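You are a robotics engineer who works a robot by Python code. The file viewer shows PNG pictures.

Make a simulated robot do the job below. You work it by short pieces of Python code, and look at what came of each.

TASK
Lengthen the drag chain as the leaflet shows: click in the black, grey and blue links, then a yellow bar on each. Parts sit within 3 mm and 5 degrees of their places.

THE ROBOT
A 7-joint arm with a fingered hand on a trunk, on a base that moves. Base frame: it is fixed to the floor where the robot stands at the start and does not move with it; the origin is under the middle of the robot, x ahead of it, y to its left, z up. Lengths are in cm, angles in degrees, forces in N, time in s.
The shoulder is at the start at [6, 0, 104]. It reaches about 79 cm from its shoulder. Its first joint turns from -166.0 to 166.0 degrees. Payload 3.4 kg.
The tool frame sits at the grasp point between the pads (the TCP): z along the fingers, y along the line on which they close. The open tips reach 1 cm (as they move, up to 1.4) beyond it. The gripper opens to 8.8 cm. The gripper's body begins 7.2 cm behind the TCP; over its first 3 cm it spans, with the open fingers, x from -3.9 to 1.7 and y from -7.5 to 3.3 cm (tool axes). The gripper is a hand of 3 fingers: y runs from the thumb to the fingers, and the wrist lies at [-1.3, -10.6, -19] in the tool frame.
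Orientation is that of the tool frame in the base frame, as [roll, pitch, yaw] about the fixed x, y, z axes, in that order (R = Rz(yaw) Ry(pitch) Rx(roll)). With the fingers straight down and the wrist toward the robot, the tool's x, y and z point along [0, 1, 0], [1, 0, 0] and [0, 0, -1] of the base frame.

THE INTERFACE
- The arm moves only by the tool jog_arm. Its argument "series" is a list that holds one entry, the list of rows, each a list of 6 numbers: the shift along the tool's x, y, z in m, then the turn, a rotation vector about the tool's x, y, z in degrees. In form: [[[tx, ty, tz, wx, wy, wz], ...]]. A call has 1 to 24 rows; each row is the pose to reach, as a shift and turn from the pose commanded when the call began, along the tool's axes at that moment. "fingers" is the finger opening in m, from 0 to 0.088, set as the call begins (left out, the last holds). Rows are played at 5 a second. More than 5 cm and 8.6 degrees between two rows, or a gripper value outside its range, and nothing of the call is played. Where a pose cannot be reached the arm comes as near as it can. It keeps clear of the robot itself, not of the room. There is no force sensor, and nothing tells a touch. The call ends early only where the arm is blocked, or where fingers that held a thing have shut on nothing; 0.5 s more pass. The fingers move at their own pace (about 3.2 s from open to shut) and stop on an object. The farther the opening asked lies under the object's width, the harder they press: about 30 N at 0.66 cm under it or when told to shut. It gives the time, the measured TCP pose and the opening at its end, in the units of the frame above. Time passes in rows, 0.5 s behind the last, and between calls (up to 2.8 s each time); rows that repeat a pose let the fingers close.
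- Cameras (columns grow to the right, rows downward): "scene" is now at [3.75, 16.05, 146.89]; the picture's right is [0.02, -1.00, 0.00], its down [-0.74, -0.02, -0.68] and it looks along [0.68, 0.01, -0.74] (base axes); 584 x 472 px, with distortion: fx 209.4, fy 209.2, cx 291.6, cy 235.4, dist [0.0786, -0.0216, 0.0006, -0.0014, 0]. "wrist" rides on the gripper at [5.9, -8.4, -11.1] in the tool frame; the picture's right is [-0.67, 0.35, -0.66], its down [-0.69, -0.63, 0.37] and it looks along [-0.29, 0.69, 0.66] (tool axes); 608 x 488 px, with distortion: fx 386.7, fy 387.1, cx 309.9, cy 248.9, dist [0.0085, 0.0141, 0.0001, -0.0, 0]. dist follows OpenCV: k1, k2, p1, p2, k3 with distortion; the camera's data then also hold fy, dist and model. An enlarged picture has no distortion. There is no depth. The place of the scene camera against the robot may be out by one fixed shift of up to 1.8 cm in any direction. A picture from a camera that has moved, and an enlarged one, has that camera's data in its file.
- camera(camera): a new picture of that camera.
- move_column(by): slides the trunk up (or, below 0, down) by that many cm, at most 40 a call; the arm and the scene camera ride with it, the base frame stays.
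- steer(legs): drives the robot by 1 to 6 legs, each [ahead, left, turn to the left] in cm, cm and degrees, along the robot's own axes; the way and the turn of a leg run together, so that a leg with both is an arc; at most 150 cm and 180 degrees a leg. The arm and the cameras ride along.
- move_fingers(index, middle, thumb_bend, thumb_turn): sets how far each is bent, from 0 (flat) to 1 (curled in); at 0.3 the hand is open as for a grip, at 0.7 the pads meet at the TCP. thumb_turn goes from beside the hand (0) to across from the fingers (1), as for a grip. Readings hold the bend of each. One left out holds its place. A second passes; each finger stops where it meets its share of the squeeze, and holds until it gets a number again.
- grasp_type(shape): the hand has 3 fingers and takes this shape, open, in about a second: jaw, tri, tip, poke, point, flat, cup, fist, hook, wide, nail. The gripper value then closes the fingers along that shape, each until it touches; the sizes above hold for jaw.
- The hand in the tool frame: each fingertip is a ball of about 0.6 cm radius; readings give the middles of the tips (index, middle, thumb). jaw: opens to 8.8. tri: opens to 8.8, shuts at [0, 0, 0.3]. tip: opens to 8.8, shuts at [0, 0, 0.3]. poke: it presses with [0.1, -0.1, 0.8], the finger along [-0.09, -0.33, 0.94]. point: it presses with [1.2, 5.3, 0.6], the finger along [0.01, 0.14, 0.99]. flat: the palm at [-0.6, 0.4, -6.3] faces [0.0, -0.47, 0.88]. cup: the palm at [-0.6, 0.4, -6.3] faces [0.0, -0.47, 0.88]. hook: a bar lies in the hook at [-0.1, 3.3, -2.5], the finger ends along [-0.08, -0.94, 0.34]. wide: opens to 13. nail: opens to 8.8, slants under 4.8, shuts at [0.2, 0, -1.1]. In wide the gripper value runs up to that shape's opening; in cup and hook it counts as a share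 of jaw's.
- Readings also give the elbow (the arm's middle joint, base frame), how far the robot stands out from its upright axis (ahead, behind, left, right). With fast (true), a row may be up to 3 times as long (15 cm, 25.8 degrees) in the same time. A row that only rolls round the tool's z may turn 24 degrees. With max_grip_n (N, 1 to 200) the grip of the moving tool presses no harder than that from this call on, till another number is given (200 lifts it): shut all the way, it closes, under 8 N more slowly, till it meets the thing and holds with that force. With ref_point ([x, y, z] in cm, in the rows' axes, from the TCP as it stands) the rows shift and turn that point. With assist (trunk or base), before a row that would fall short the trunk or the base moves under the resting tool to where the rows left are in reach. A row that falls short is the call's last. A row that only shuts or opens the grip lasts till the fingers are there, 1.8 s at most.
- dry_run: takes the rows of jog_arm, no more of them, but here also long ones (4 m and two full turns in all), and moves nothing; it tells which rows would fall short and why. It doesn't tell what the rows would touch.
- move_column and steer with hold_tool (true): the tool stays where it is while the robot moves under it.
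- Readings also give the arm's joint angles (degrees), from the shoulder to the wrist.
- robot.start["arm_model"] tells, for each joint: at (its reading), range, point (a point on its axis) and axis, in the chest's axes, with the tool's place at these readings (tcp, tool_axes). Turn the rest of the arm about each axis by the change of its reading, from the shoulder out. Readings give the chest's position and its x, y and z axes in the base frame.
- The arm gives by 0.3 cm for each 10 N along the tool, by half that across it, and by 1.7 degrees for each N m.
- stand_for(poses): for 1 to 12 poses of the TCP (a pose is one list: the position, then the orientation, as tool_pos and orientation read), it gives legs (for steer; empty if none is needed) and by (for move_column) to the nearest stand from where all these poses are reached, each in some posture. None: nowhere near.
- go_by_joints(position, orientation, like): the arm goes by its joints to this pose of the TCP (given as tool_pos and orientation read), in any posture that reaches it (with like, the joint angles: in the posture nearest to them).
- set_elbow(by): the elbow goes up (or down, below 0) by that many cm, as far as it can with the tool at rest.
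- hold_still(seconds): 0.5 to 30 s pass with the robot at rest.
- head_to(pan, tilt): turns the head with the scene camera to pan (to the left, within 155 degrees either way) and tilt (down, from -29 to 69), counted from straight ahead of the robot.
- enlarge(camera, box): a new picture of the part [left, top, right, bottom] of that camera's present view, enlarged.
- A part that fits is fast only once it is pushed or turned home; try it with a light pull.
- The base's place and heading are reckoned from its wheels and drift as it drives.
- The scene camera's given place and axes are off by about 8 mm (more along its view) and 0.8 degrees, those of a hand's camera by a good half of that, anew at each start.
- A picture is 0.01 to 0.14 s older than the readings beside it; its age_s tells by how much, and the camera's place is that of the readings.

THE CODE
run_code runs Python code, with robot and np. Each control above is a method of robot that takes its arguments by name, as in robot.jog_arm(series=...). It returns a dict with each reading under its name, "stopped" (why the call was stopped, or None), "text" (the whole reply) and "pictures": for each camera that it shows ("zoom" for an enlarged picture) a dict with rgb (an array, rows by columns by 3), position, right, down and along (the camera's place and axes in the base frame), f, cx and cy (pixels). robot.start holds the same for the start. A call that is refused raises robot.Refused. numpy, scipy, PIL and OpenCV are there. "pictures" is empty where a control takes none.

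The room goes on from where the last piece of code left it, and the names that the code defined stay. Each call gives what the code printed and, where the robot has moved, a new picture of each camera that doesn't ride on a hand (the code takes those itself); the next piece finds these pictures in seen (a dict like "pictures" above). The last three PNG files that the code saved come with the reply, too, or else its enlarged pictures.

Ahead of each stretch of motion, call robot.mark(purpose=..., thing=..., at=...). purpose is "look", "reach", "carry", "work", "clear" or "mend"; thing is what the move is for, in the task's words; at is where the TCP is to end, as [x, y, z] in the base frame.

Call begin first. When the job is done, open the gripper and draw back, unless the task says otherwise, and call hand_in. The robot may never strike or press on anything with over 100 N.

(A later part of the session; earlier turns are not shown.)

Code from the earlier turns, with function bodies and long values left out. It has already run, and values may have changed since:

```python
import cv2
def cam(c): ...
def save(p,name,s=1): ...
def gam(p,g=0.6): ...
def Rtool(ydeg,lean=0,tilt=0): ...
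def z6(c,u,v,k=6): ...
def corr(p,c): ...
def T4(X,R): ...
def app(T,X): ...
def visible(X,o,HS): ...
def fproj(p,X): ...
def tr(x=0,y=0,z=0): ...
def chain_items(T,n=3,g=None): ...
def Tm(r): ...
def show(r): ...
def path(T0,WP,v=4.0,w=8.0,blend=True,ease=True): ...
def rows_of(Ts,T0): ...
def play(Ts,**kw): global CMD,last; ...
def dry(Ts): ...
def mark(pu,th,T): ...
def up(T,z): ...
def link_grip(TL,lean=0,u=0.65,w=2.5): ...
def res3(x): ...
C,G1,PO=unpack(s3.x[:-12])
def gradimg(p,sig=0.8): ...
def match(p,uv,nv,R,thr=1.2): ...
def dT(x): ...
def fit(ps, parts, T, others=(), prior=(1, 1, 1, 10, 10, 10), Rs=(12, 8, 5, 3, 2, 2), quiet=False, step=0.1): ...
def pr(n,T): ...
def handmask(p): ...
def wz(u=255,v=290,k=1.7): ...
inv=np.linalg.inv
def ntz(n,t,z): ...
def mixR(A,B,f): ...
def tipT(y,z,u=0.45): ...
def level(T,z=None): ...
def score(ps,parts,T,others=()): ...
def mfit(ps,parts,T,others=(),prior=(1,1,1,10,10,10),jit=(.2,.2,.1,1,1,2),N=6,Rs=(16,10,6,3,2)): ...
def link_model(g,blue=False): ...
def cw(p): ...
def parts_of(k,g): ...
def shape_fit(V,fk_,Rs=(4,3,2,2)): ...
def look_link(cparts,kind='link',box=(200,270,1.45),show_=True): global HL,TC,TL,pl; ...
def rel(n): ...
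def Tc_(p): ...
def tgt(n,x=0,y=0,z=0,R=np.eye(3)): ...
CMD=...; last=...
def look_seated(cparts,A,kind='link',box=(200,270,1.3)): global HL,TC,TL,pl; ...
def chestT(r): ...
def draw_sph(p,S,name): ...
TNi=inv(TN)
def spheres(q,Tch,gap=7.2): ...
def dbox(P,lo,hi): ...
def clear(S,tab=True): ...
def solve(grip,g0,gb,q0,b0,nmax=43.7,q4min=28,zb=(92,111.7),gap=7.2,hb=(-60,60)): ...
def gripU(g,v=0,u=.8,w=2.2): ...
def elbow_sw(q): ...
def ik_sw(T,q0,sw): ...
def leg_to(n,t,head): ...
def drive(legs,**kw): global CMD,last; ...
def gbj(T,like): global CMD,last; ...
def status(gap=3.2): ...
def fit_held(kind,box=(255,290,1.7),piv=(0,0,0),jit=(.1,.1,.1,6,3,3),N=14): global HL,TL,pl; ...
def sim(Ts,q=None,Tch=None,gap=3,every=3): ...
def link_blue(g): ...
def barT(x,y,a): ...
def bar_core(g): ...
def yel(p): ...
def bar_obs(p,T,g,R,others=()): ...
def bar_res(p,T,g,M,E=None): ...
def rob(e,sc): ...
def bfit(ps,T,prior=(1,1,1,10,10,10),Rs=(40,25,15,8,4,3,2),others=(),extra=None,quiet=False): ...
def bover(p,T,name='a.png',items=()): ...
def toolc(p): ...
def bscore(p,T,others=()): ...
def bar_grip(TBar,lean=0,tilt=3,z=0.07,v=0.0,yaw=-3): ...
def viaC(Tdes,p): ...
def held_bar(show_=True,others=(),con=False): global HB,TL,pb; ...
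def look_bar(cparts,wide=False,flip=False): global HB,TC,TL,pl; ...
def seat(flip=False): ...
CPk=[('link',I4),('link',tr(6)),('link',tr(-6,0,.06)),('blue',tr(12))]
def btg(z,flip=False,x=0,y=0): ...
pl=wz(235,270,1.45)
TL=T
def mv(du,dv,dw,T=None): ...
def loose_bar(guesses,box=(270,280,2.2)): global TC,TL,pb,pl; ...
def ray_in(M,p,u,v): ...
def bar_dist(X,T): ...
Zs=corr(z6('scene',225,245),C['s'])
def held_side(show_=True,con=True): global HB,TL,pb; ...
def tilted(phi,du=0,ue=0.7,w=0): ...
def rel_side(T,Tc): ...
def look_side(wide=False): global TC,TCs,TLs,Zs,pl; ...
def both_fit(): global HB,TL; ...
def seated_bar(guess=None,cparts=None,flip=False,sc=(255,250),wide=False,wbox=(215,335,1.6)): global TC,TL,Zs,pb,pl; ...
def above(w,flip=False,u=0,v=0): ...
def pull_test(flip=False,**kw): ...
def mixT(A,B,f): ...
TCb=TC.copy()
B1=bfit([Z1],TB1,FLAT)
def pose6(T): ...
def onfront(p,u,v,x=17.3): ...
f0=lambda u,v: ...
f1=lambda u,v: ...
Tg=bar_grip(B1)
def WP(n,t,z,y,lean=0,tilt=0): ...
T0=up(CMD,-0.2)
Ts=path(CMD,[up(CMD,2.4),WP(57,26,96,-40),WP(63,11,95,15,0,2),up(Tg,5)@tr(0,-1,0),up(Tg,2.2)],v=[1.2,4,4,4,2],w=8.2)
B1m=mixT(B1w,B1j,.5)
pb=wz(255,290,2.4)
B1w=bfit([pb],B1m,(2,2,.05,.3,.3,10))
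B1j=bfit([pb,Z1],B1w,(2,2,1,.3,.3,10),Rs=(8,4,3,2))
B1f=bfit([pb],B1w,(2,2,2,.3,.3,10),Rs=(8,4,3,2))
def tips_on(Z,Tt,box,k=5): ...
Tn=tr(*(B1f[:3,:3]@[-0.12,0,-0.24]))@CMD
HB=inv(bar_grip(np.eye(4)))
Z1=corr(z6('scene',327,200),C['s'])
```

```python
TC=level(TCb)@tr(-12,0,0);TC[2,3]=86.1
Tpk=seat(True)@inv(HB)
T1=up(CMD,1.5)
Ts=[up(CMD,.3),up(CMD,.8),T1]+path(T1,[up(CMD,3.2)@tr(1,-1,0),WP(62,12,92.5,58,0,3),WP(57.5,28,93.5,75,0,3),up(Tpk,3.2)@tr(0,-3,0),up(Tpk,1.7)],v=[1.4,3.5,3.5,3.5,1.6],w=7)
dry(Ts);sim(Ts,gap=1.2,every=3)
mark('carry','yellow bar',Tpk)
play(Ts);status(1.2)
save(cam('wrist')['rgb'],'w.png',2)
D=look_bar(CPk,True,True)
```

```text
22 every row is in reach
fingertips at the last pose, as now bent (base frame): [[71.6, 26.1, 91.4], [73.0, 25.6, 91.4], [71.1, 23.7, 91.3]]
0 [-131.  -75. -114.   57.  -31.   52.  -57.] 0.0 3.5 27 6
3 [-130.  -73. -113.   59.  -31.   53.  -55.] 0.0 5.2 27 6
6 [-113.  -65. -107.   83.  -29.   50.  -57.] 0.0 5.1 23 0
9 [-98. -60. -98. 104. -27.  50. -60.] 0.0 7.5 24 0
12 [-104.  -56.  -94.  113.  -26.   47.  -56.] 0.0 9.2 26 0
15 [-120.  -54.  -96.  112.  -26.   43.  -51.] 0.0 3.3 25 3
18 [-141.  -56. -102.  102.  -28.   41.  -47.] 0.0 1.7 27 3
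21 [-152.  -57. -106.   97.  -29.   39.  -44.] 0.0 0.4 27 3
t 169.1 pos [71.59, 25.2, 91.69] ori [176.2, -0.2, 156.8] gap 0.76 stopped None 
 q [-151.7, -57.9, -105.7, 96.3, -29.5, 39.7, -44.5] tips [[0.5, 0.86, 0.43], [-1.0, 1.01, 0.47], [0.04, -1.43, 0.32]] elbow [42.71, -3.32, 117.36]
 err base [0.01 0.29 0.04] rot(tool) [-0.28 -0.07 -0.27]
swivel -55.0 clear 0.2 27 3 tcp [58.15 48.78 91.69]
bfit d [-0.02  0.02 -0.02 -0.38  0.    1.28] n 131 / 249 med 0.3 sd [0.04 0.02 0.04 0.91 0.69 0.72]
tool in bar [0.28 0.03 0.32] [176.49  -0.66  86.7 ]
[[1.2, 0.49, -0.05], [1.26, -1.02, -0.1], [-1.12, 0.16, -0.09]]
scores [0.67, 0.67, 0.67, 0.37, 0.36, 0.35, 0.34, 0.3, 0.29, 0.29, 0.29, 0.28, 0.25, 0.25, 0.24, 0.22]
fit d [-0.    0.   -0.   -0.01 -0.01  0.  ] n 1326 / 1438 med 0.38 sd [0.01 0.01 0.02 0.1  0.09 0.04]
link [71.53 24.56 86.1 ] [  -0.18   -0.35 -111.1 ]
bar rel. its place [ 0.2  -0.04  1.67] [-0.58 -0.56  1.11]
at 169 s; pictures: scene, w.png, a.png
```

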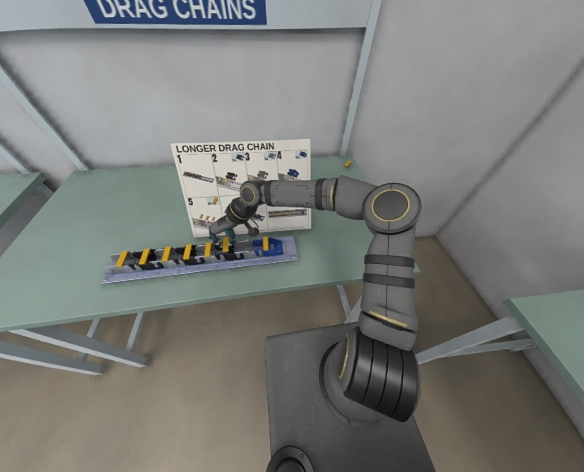

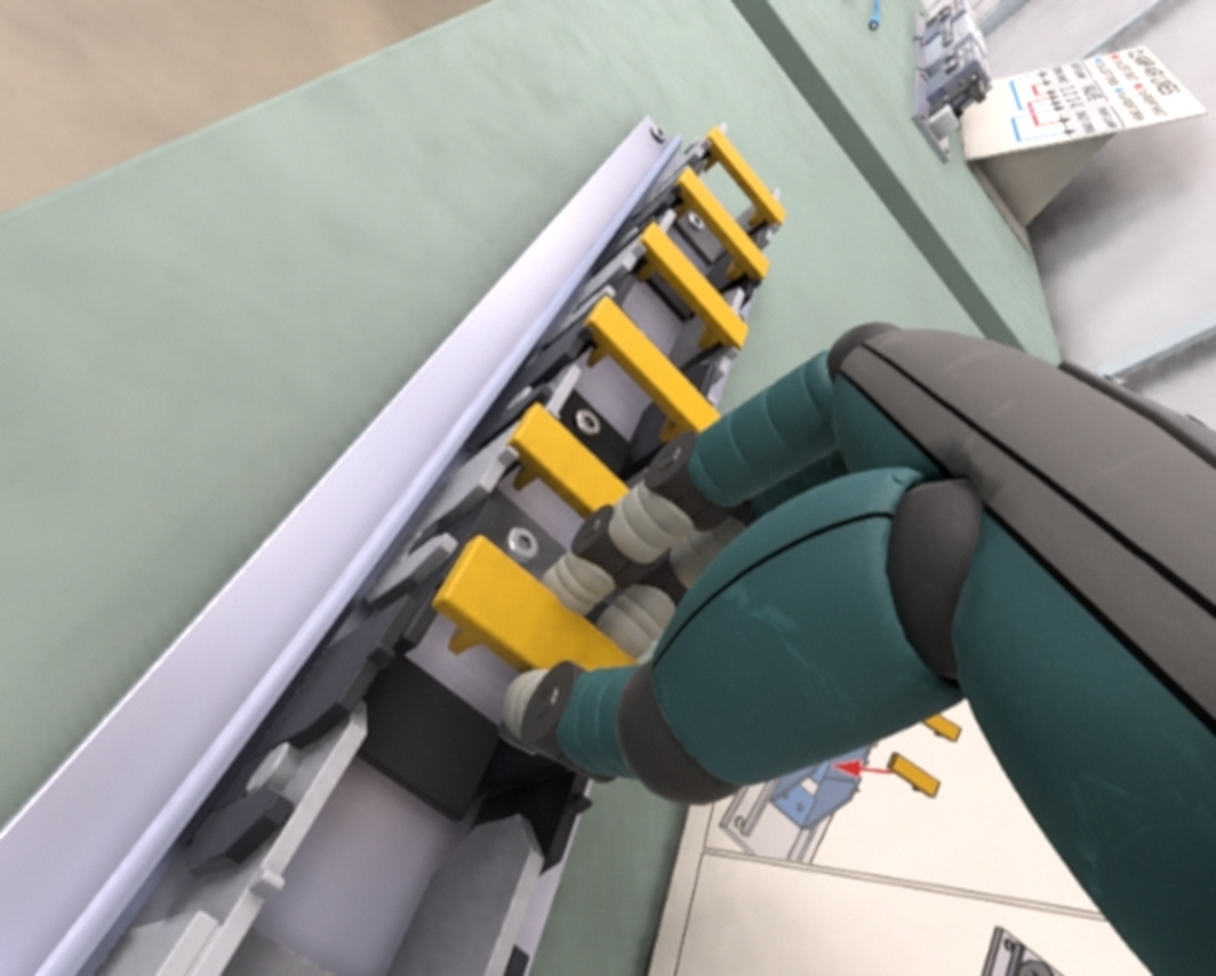

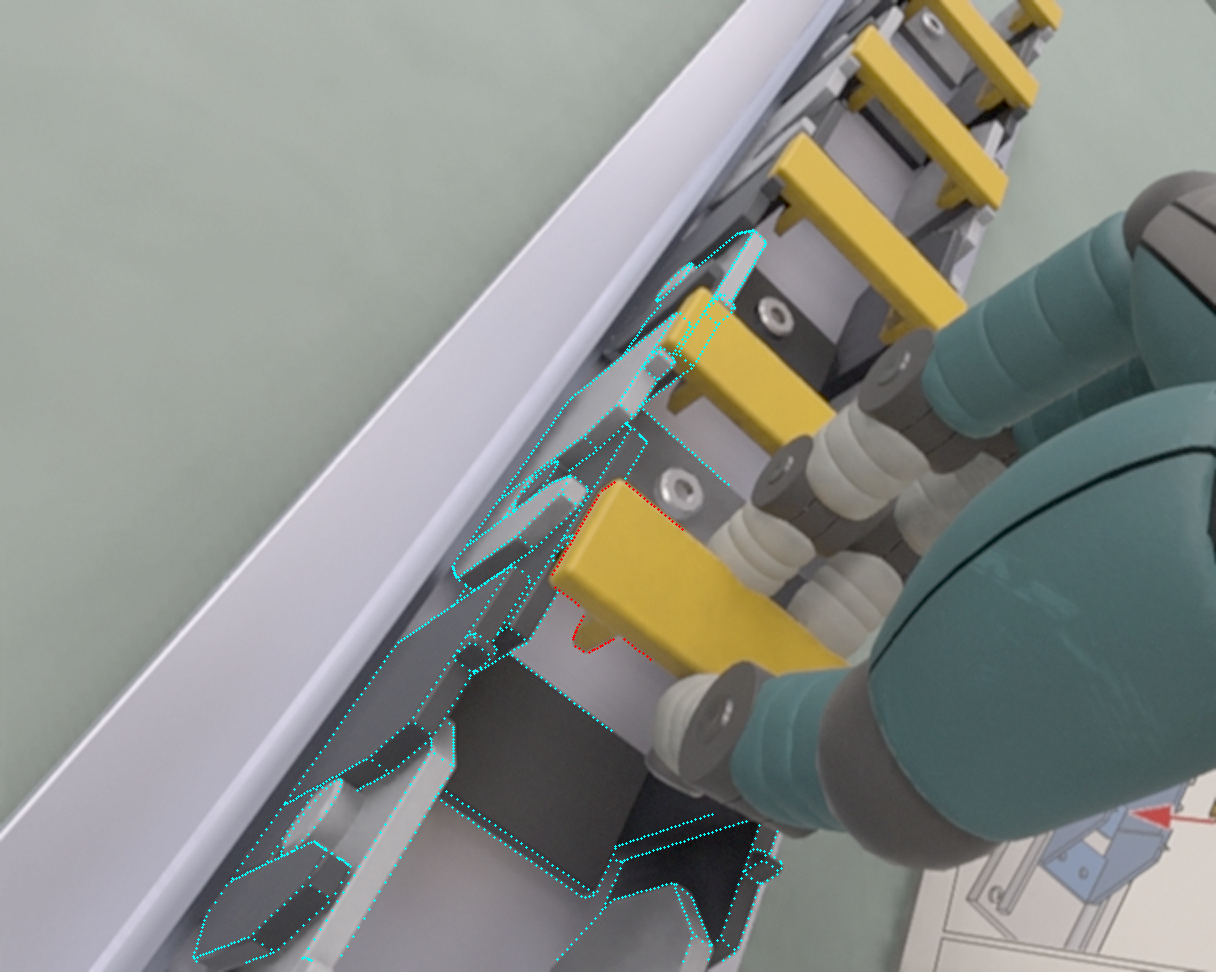

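```python
def scene_check(cparts,flip,sc):
    global Zs
    Zs=corr(z6('scene',*sc),C['s'])
    TCs=mfit([Zs],cparts,TC,others=[('bar',TL)],jit=(.3,.3,.1,.1,.1,.2),prior=(.5,.5,.15,.3,.3,1),N=12,Rs=(8,5,3,2))
    A=TC@inv(TCs);Z=dict(Zs);Z['position']=app(A,np.array(Zs['position'])[None])[0]
    for k in ('right','down','along'): Z[k]=A[:3,:3]@np.array(Zs[k])
    T=bfit([pb,Z],TL,(1,1,1,10,15,15),Rs=(8,4,3,2));pr('both',inv(seat(flip))@T)
    u,v=fproj(Z,seat()[None,:3,3])[0].astype(int);save(gam(Zs)[max(0,v-125):v+125,max(0,u-140):u+140],'c.png',4);return T
Tb2=scene_check(CPk,True,(228,248));TL=mixT(TL,Tb2,.5)
play(path(CMD,[btg(0.8,True)],v=0.4))
D=look_bar(CPk,False,True);Tb2=scene_check(CPk,True,(228,248))
```

```text
scores [0.66, 0.66, 0.66, 0.66, 0.66, 0.66, 0.49, 0.38, 0.37, 0.33, 0.3, 0.28]
fit d [-0.    0.01 -0.    0.09  0.08  0.04] n 3348 / 3819 med 0.38 sd [0.01 0.02 0.03 0.1  0.08 0.06]
bfit d [ 0.02 -0.01 -0.02 -0.35 -0.26 -0.11] n 271 / 421 med 0.29 sd [0.02 0.01 0.02 0.45 0.65 0.34]
both [ 0.22 -0.06  1.65] [-0.93 -0.82  1.  ]
t 170.1 pos [71.57, 24.73, 90.83] ori [177.3, -1.0, 155.6] gap 0.76 stopped None 
 q [-152.3, -57.7, -107.0, 96.5, -29.8, 39.3, -43.3] tips [[0.5, 0.86, 0.43], [-1.0, 1.01, 0.47], [0.04, -1.43, 0.32]] elbow [42.99, -2.96, 117.12]
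 err base [ 0.11 -0.    0.04] rot(tool) [ 0.08  0.02 -0.13]
bfit d [-0.   -0.    0.   -0.12 -0.34 -0.05] n 132 / 249 med 0.25 sd [0.04 0.02 0.04 0.87 0.72 0.69]
tool in bar [0.29 0.04 0.32] [176.84  -0.76  86.75]
[[1.19, 0.49, -0.06], [1.26, -1.02, -0.11], [-1.12, 0.16, -0.08]]
scores [0.69, 0.69, 0.69, 0.69, 0.69, 0.69, 0.69, 0.69]
fit d [-0.    0.   -0.    0.02  0.01  0.  ] n 1295 / 1404 med 0.37 sd [0.01 0.01 0.02 0.09 0.08 0.04]
link [71.55 24.51 86.16] [  -0.12   -0.38 -111.02]
bar rel. its place [-0.09 -0.04  0.88] [0.14 0.01 0.01]
scores [0.65, 0.65, 0.65, 0.65, 0.65, 0.65, 0.39, 0.36, 0.35, 0.3, 0.27, 0.26]
fit d [-0.01  0.02 -0.02  0.09  0.08  0.05] n 3278 / 3798 med 0.38 sd [0.01 0.02 0.03 0.1  0.08 0.06]
bfit d [ 0.03 -0.02 -0.04 -0.37 -0.36 -0.09] n 257 / 423 med 0.34 sd [0.02 0.01 0.02 0.49 0.68 0.37]
both [-0.06 -0.06  0.84] [-0.23 -0.35 -0.08]
at 170 s; pictures: scene, a.png, c.png
```

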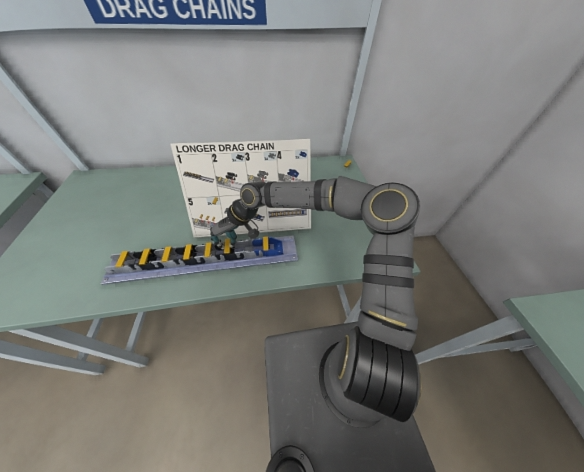

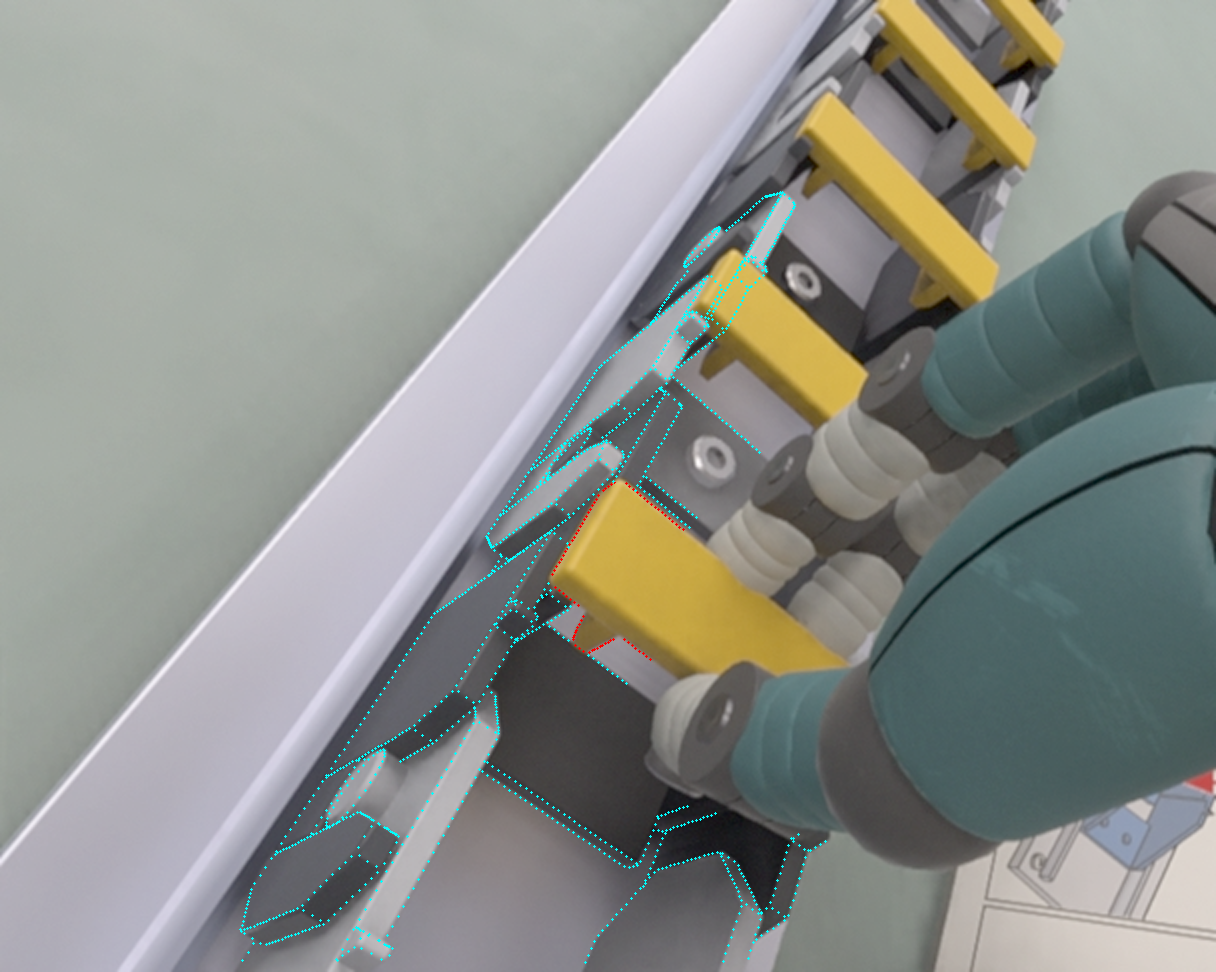

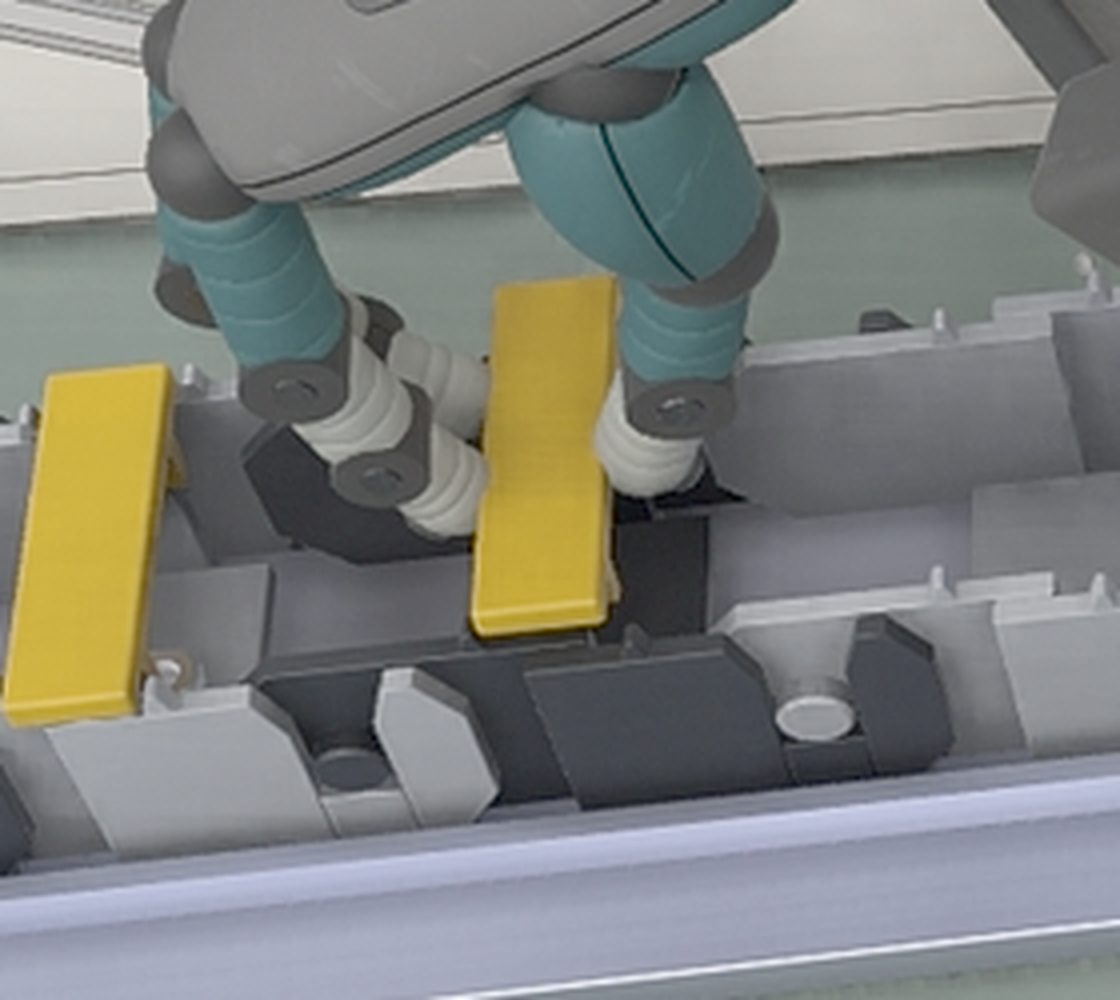

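```python
TL=mixT(TL,Tb2,.5)
play([btg(0.65,True),btg(0.35,True),btg(0.13,True)])
D=look_bar(CPk,False,True);Tb2=scene_check(CPk,True,(228,248))
```

```text
t 171.0 pos [71.61, 24.74, 90.06] ori [177.1, -1.0, 155.8] gap 0.76 stopped None 
 q [-152.8, -58.3, -107.8, 96.6, -30.3, 38.4, -43.4] tips [[0.45, 0.87, 0.45], [-1.0, 1.01, 0.47], [0.04, -1.43, 0.32]] elbow [43.17, -3.14, 116.47]
 err base [ 0.18 -0.08 -0.  ] rot(tool) [-0.29 -0.01 -0.3 ]
bfit d [-0.01  0.    0.03  0.22  0.08  0.06] n 130 / 249 med 0.3 sd [0.04 0.02 0.05 0.9  0.8  0.71]
tool in bar [0.29 0.03 0.29] [176.75  -0.54  86.69]
[[1.21, 0.44, -0.11], [1.27, -1.02, -0.13], [-1.11, 0.16, -0.11]]
scores [0.7, 0.69, 0.69, 0.69, 0.69, 0.69, 0.69, 0.69]
fit d [-0.    0.   -0.01  0.02 -0.    0.  ] n 1261 / 1369 med 0.38 sd [0.01 0.01 0.01 0.09 0.08 0.04]
link [71.58 24.58 86.15] [  -0.03   -0.38 -110.98]
bar rel. its place [ 0.   -0.01  0.16] [0.31 0.09 0.1 ]
scores [0.63, 0.63, 0.63, 0.63, 0.63, 0.63, 0.63, 0.36, 0.36, 0.29, 0.27, 0.26]
fit d [-0.    0.01 -0.01  0.03  0.08  0.04] n 3183 / 3762 med 0.4 sd [0.01 0.02 0.03 0.1  0.08 0.06]
bfit d [ 0.02 -0.01 -0.02 -0.57 -0.31 -0.22] n 263 / 423 med 0.36 sd [0.02 0.01 0.02 0.48 0.74 0.36]
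both [ 0.02 -0.03  0.14] [-0.26 -0.22 -0.12]
at 171 s; pictures: scene, a.png, c.png
```

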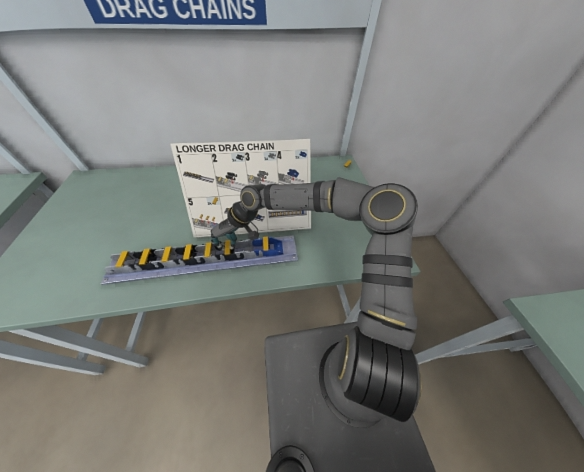

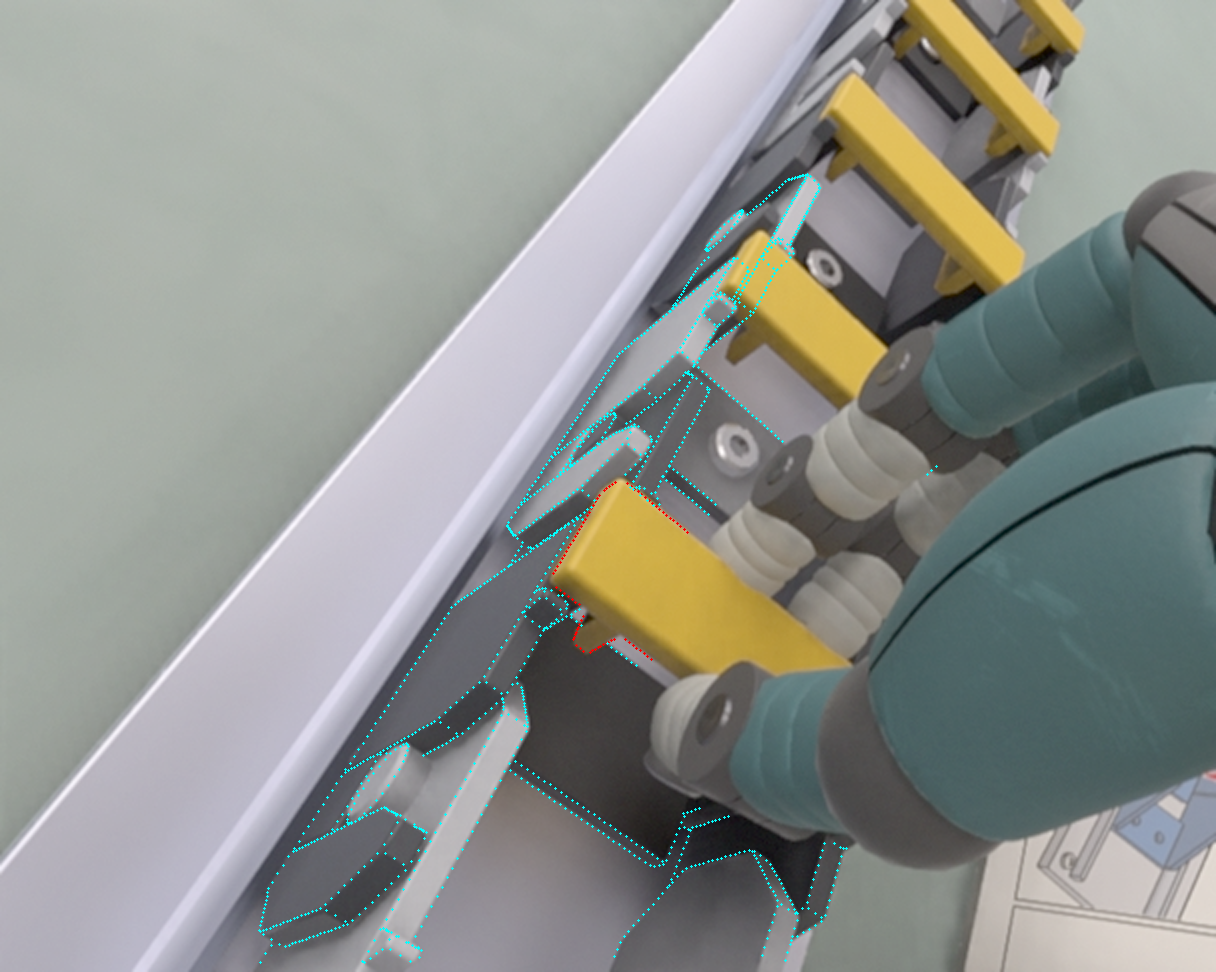

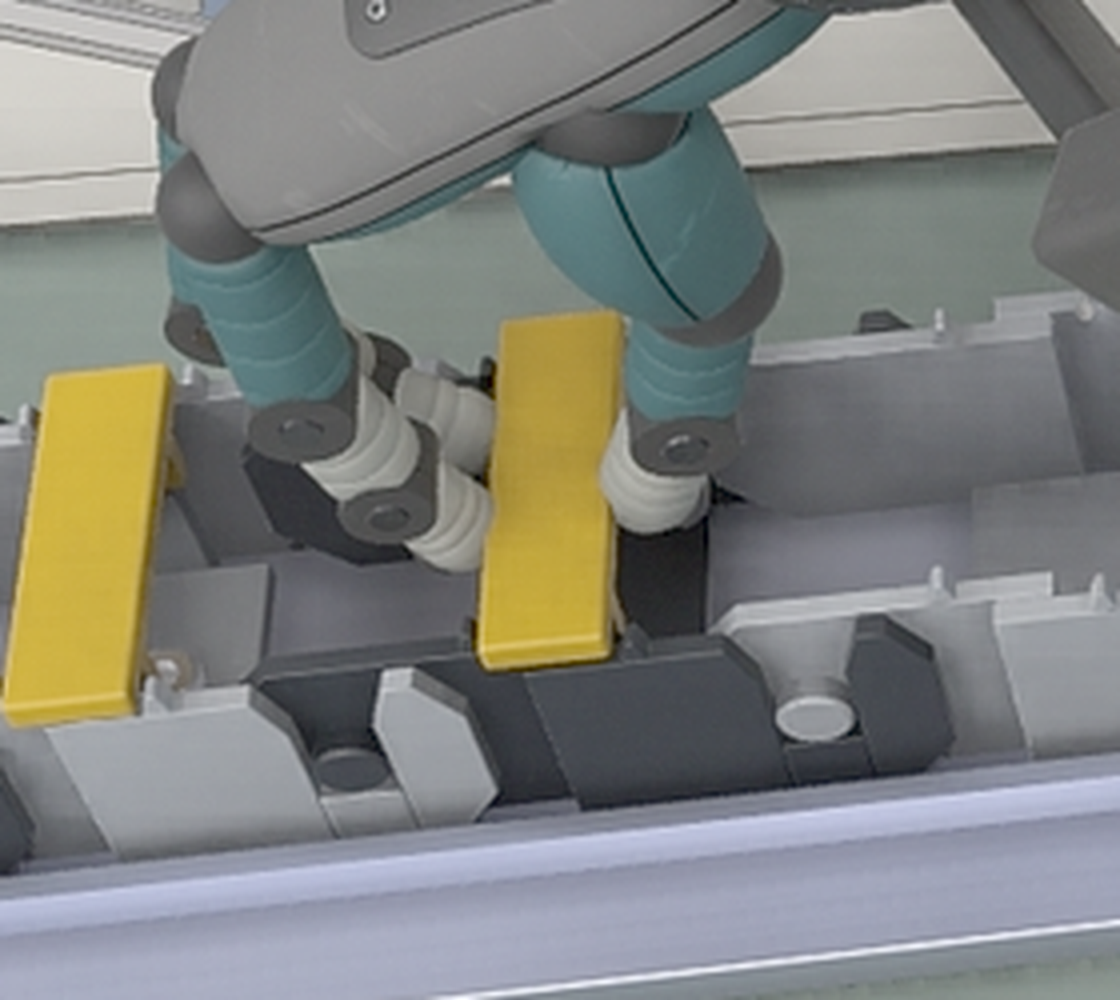

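```python
def above(w,flip=False,u=0,v=0): return seat(flip)@T4([u,v,w],Rtool(0,0,0))@tr(0.15,0.05,-0.3)
def to_top(flip,**kw):
    Tn=viaC(above(1.55,flip),pl);mark('work','yellow bar',viaC(above(0.9,flip),pl));T0=CMD.copy()
    play([T0,T0,T0]+[mixT(T0,Tn,f) for f in (.25,.7,1)],fingers=0.021,max_grip_n=16)
    play([CMD],fingers=0.0,max_grip_n=16)
    D=seated_bar(flip=flip,**kw);X=app(inv(seat(flip))@toolc(pl),np.array(last['fingertips']));print(X.round(2).tolist());return X
kwk=dict(cparts=CPk,sc=(228,248),wbox=(235,290,1.5))
X=to_top(True,**kwk)
```

```text
t 173.4 pos [71.32, 24.62, 91.46] ori [-179.8, -0.2, 159.0] gap 2.28 stopped None 
 q [-154.1, -56.7, -106.9, 94.2, -30.4, 43.9, -44.5] tips [[0.53, 1.67, 0.35], [-1.0, 1.67, 0.29], [-0.04, -1.68, 0.25]] elbow [43.43, -2.37, 117.52]
 err base [ 0.09 -0.01 -0.01] rot(tool) [-0.32  0.02 -0.29]
t 175.0 pos [71.32, 24.62, 91.44] ori [-179.8, -0.2, 159.0] gap 0.0 stopped None 
 q [-154.1, -56.8, -106.9, 94.2, -30.4, 44.0, -44.6] tips [[0.58, 0.22, 0.34], [-0.89, 0.1, 0.31], [-0.02, -0.48, 0.2]] elbow [43.43, -2.37, 117.52]
 err base [ 0.09 -0.01 -0.03] rot(tool) [-0.32  0.02 -0.29]
scores [0.6, 0.6, 0.59, 0.59, 0.59, 0.59, 0.59, 0.59]
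fit d [-0.    0.   -0.    0.03  0.    0.  ] n 1668 / 1947 med 0.42 sd [0.01 0.01 0.01 0.09 0.08 0.04]
link [71.52 24.55 86.08] [  -0.19   -0.36 -111.13]
scores [0.67, 0.67, 0.67, 0.67, 0.67, 0.59, 0.48, 0.38, 0.37, 0.34, 0.31, 0.27]
fit d [-0.    0.01 -0.01  0.09  0.09  0.05] n 3265 / 3733 med 0.38 sd [0.01 0.02 0.03 0.1  0.08 0.06]
bfit d [ 0.01 -0.01  0.16 -0.29 -0.62 -0.14] n 260 / 420 med 0.33 sd [0.02 0.01 0.03 0.42 0.86 0.3 ]
bar rel. its place [ 0.01 -0.01  0.16] [-0.29 -0.62 -0.14]
[[0.19, 0.76, 1.43], [0.08, -0.71, 1.46], [-0.51, 0.16, 1.57]]
at 175 s; pictures: scene, a.png, c.png
```

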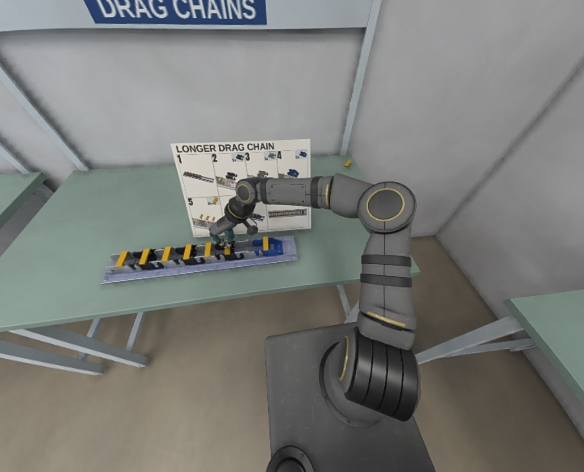

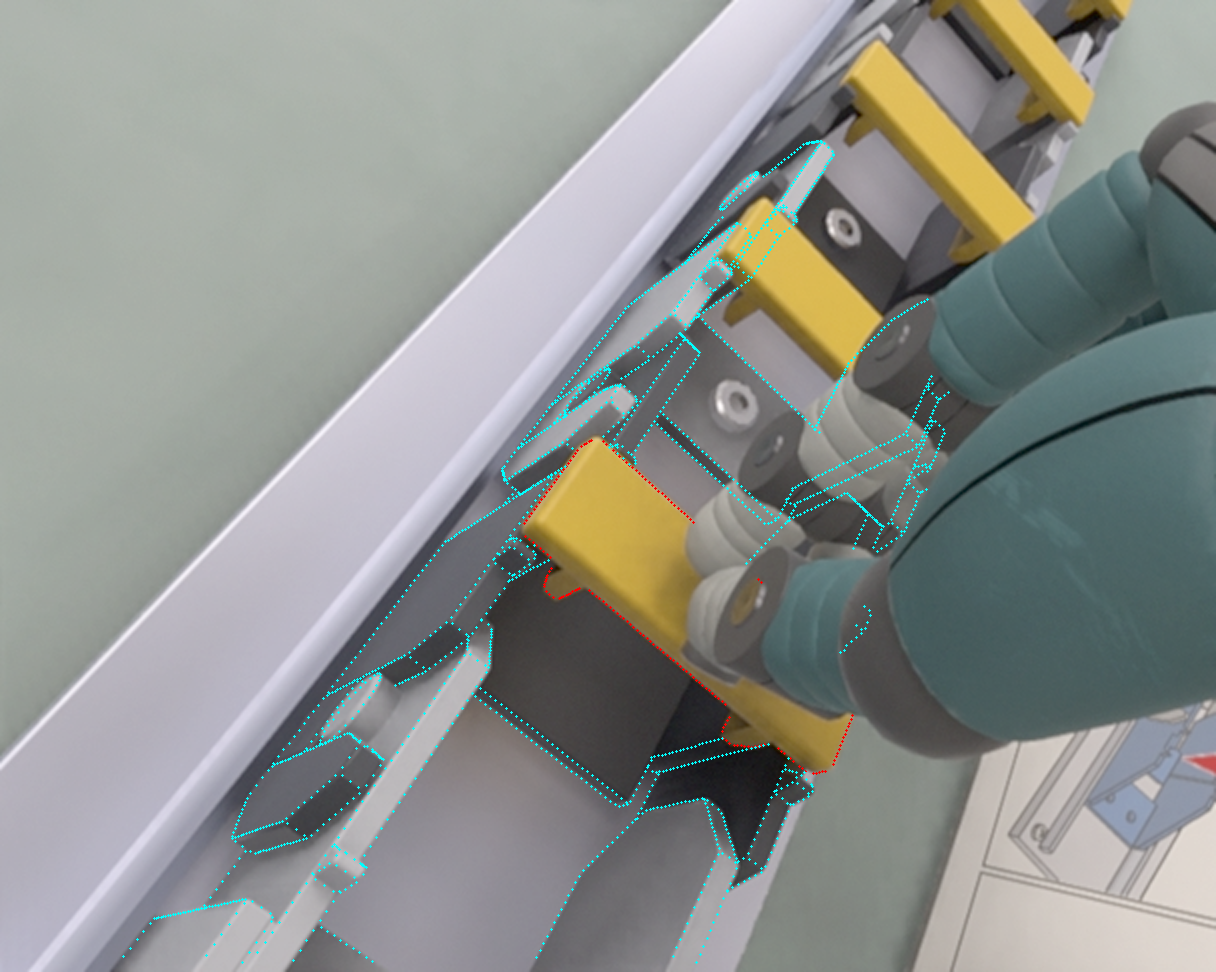

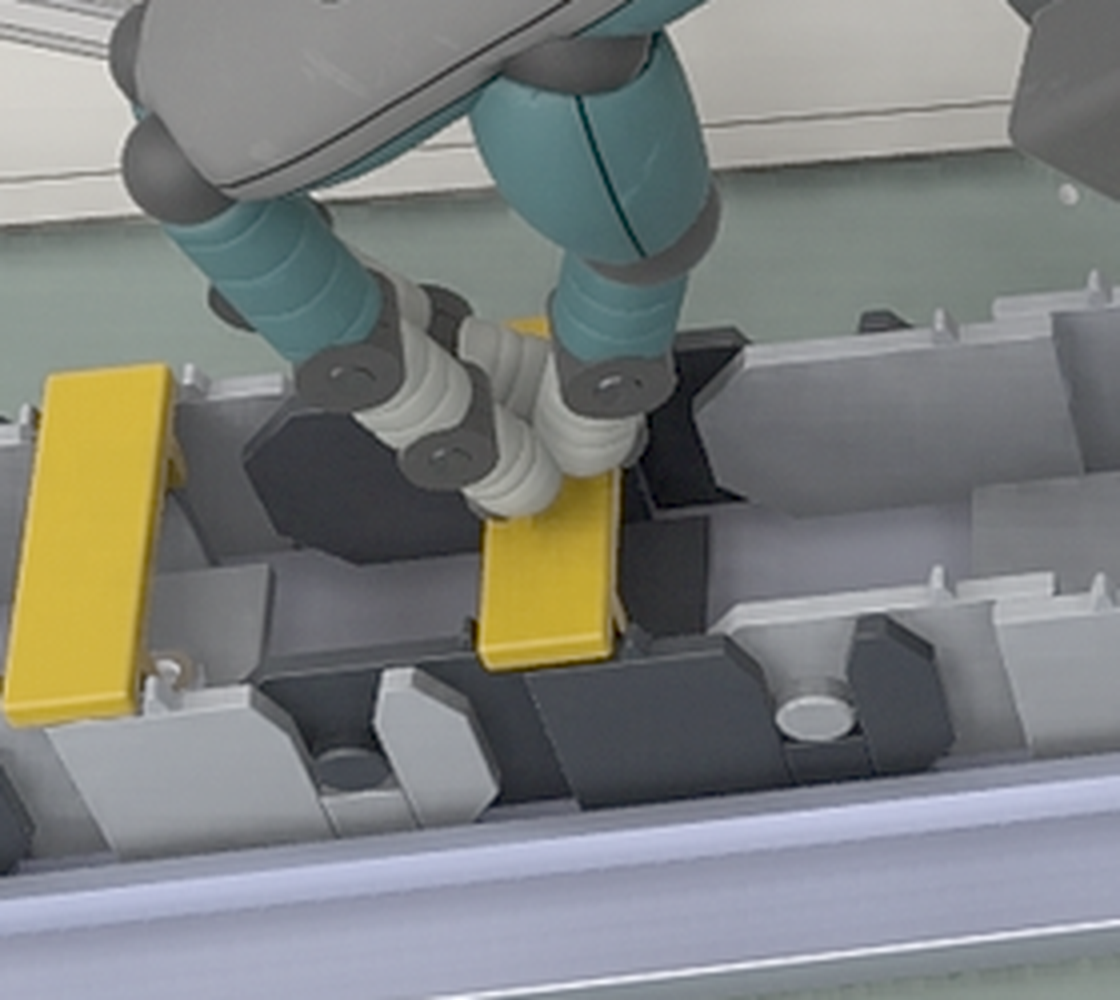

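```python
def press(X,flip,**kw):
    d=X[:2,2].mean()-0.1
    play([up(CMD,-f*d) for f in (.25,.55,.8,1,1,1,.5,0)])
    D=seated_bar(flip=flip,**kw);print(app(inv(seat(flip))@toolc(pl),np.array(last['fingertips'])).round(2).tolist())
press(X,True,**kwk)
```

```text
t 177.2 pos [71.5, 24.59, 91.5] ori [-179.8, -0.2, 159.0] gap 0.0 stopped None 
 q [-154.2, -56.8, -106.8, 94.0, -30.5, 44.2, -44.5] tips [[0.49, 0.2, 0.24], [-0.89, 0.1, 0.31], [-0.15, -0.44, 0.22]] elbow [43.47, -2.49, 117.44]
 err base [ 0.27 -0.04  0.03] rot(tool) [-0.32  0.02 -0.29]
scores [0.6, 0.6, 0.6, 0.6, 0.6, 0.6, 0.6, 0.6]
fit d [-0.   -0.   -0.    0.01  0.01  0.  ] n 1661 / 1933 med 0.41 sd [0.01 0.01 0.01 0.09 0.08 0.03]
link [71.56 24.53 86.1 ] [  -0.1    -0.4  -111.21]
scores [0.68, 0.68, 0.68, 0.68, 0.68, 0.67, 0.67, 0.38, 0.38, 0.34, 0.31, 0.27]
fit d [-0.    0.01 -0.    0.06  0.08  0.05] n 3270 / 3735 med 0.38 sd [0.01 0.02 0.03 0.1  0.08 0.06]
bfit d [-0.03  0.02  0.05 -0.09 -0.43 -0.24] n 259 / 421 med 0.3 sd [0.02 0.01 0.03 0.4  0.86 0.27]
bar rel. its place [-0.03  0.02  0.05] [-0.09 -0.43 -0.24]
[[0.21, 0.62, 1.62], [0.11, -0.76, 1.55], [-0.43, -0.02, 1.64]]
at 178 s; pictures: scene, a.png, c.png
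```

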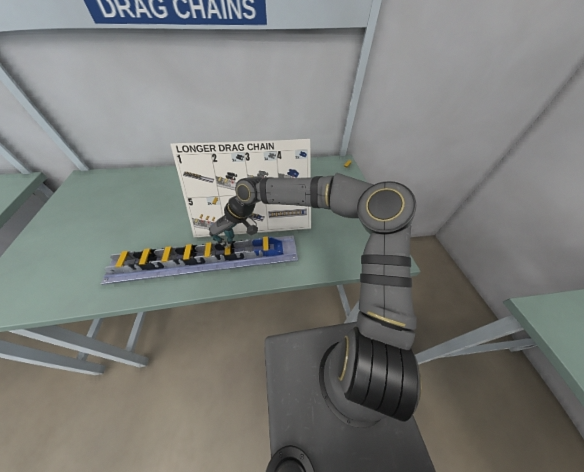

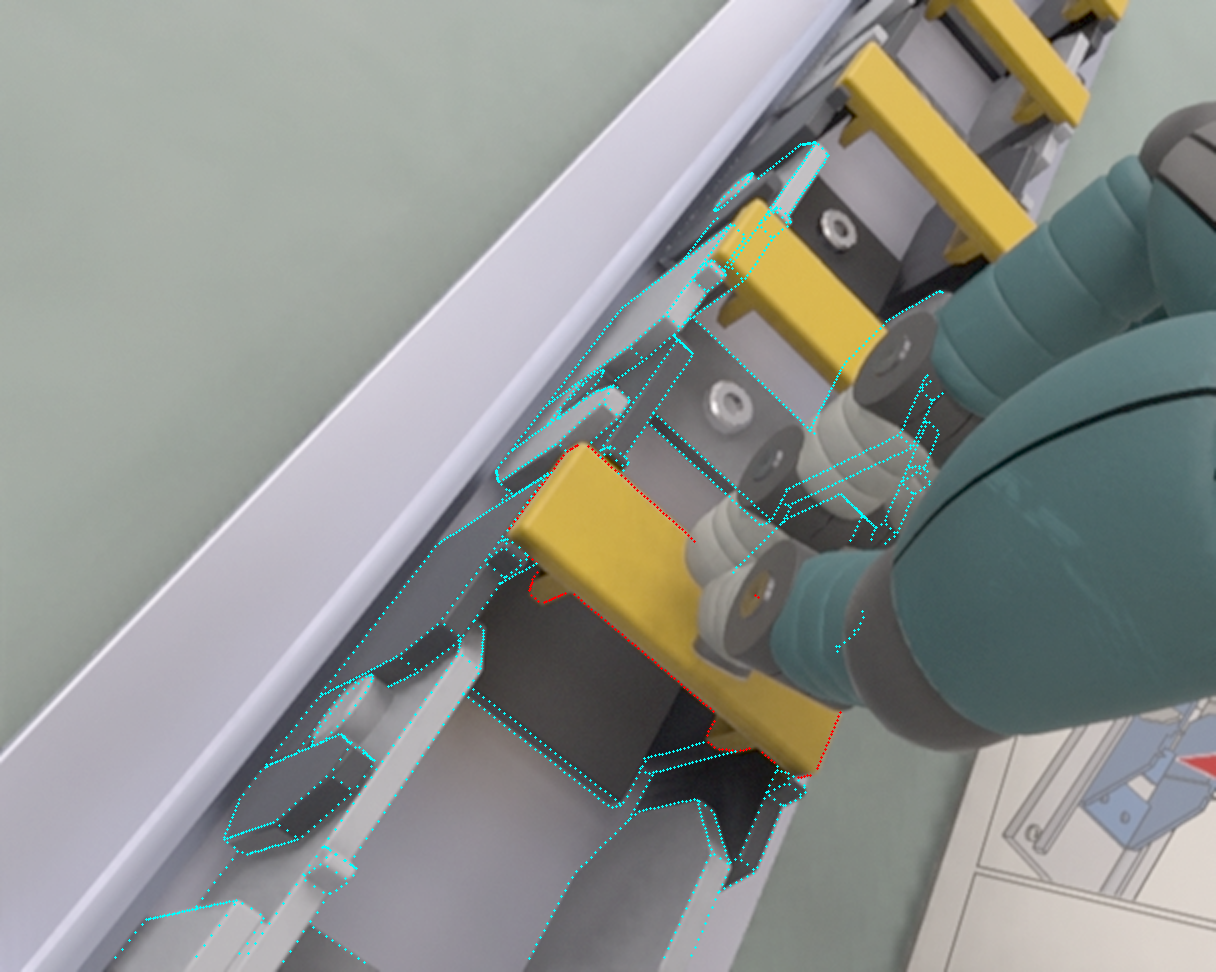

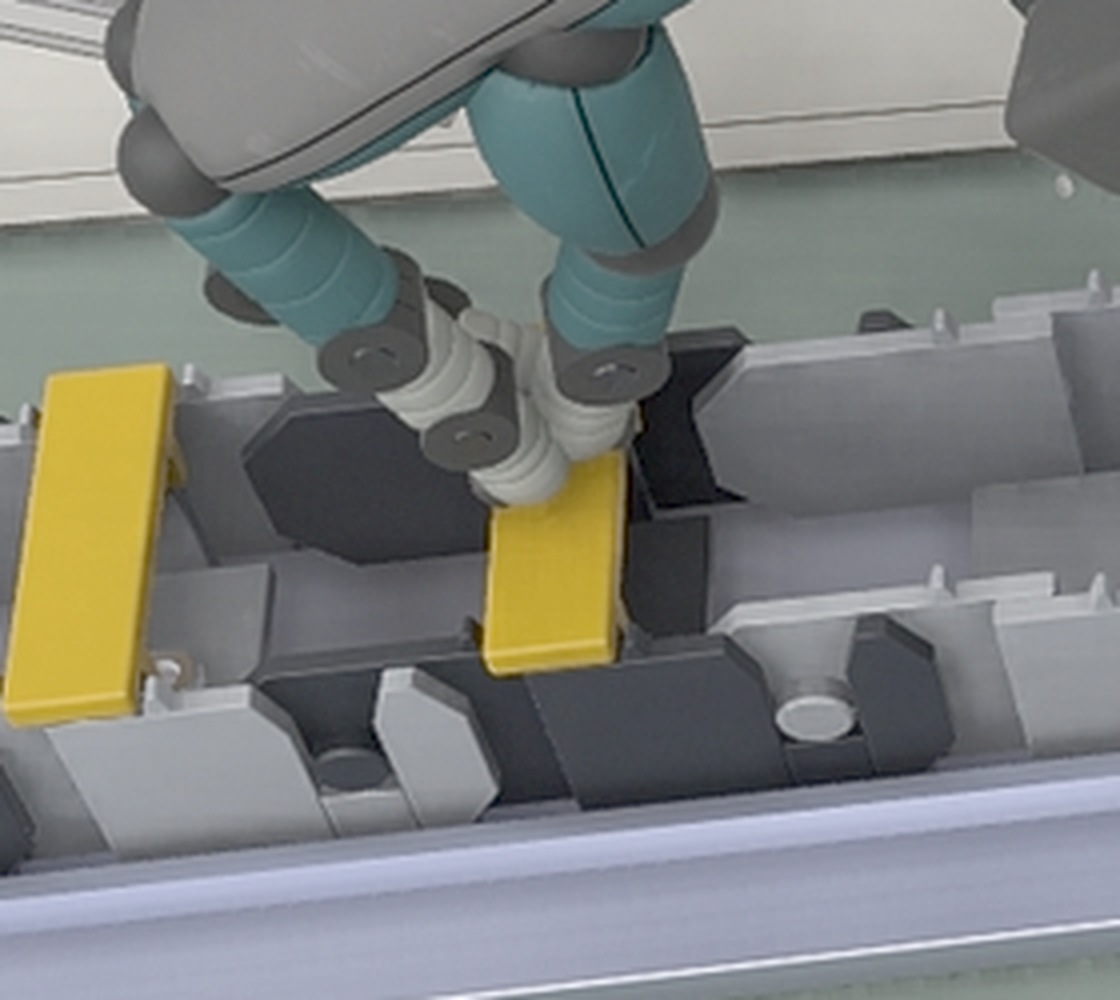

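```python
D=pull_test(True,**kwk)
```

```text
t 180.3 pos [71.49, 24.79, 90.07] ori [-179.8, -0.2, 159.0] gap 2.5 stopped None 
 q [-154.9, -58.1, -108.2, 94.4, -31.5, 42.5, -44.7] tips [[0.52, 1.82, 0.37], [-0.88, 1.75, 0.29], [-0.03, -1.91, 0.21]] elbow [43.73, -2.15, 116.97]
 err base [0.21 0.12 0.01] rot(tool) [-0.4   0.1  -0.38]
t 181.7 pos [71.54, 24.82, 90.07] ori [-179.8, -0.2, 159.1] gap 1.12 stopped None 
 q [-154.9, -58.1, -108.2, 94.4, -31.5, 42.5, -44.7] tips [[0.63, 1.19, 0.36], [-0.94, 1.11, 0.39], [0.0, -1.4, 0.24]] elbow [43.73, -2.15, 116.97]
 err base [0.26 0.15 0.01] rot(tool) [-0.4   0.1  -0.48]
t 182.4 pos [71.46, 24.73, 90.18] ori [-179.8, -0.2, 159.1] gap 1.14 stopped None 
 q [-154.9, -58.0, -108.0, 94.4, -31.4, 42.7, -44.6] tips [[0.56, 1.07, 0.4], [-0.94, 1.11, 0.39], [0.0, -1.4, 0.24]] elbow [43.73, -2.15, 116.97]
 err base [ 0.18  0.06 -0.18] rot(tool) [-0.4   0.1  -0.48]
scores [0.59, 0.59, 0.59, 0.59, 0.59, 0.53, 0.47, 0.43]
fit d [-0.    0.   -0.    0.01  0.   -0.  ] n 1583 / 1889 med 0.44 sd [0.01 0.01 0.01 0.08 0.07 0.03]
link [71.62 24.63 86.23] [  -0.09   -0.43 -111.08]
scores [0.65, 0.65, 0.65, 0.65, 0.65, 0.65, 0.65, 0.38, 0.38, 0.32, 0.27, 0.24]
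fit d [-0.01  0.02 -0.02  0.07  0.08  0.05] n 3230 / 3748 med 0.39 sd [0.01 0.02 0.03 0.1  0.08 0.06]
bfit d [-0.02  0.    0.04 -0.34 -0.26 -0.14] n 234 / 422 med 0.41 sd [0.02 0.01 0.03 0.53 1.08 0.4 ]
bar rel. its place [-0.02  0.    0.04] [-0.34 -0.26 -0.14]
[[1.23, 0.68, 0.14], [1.28, -0.82, 0.15], [-1.24, 0.12, 0.3]]
at 182 s; pictures: scene, a.png, c.png
```

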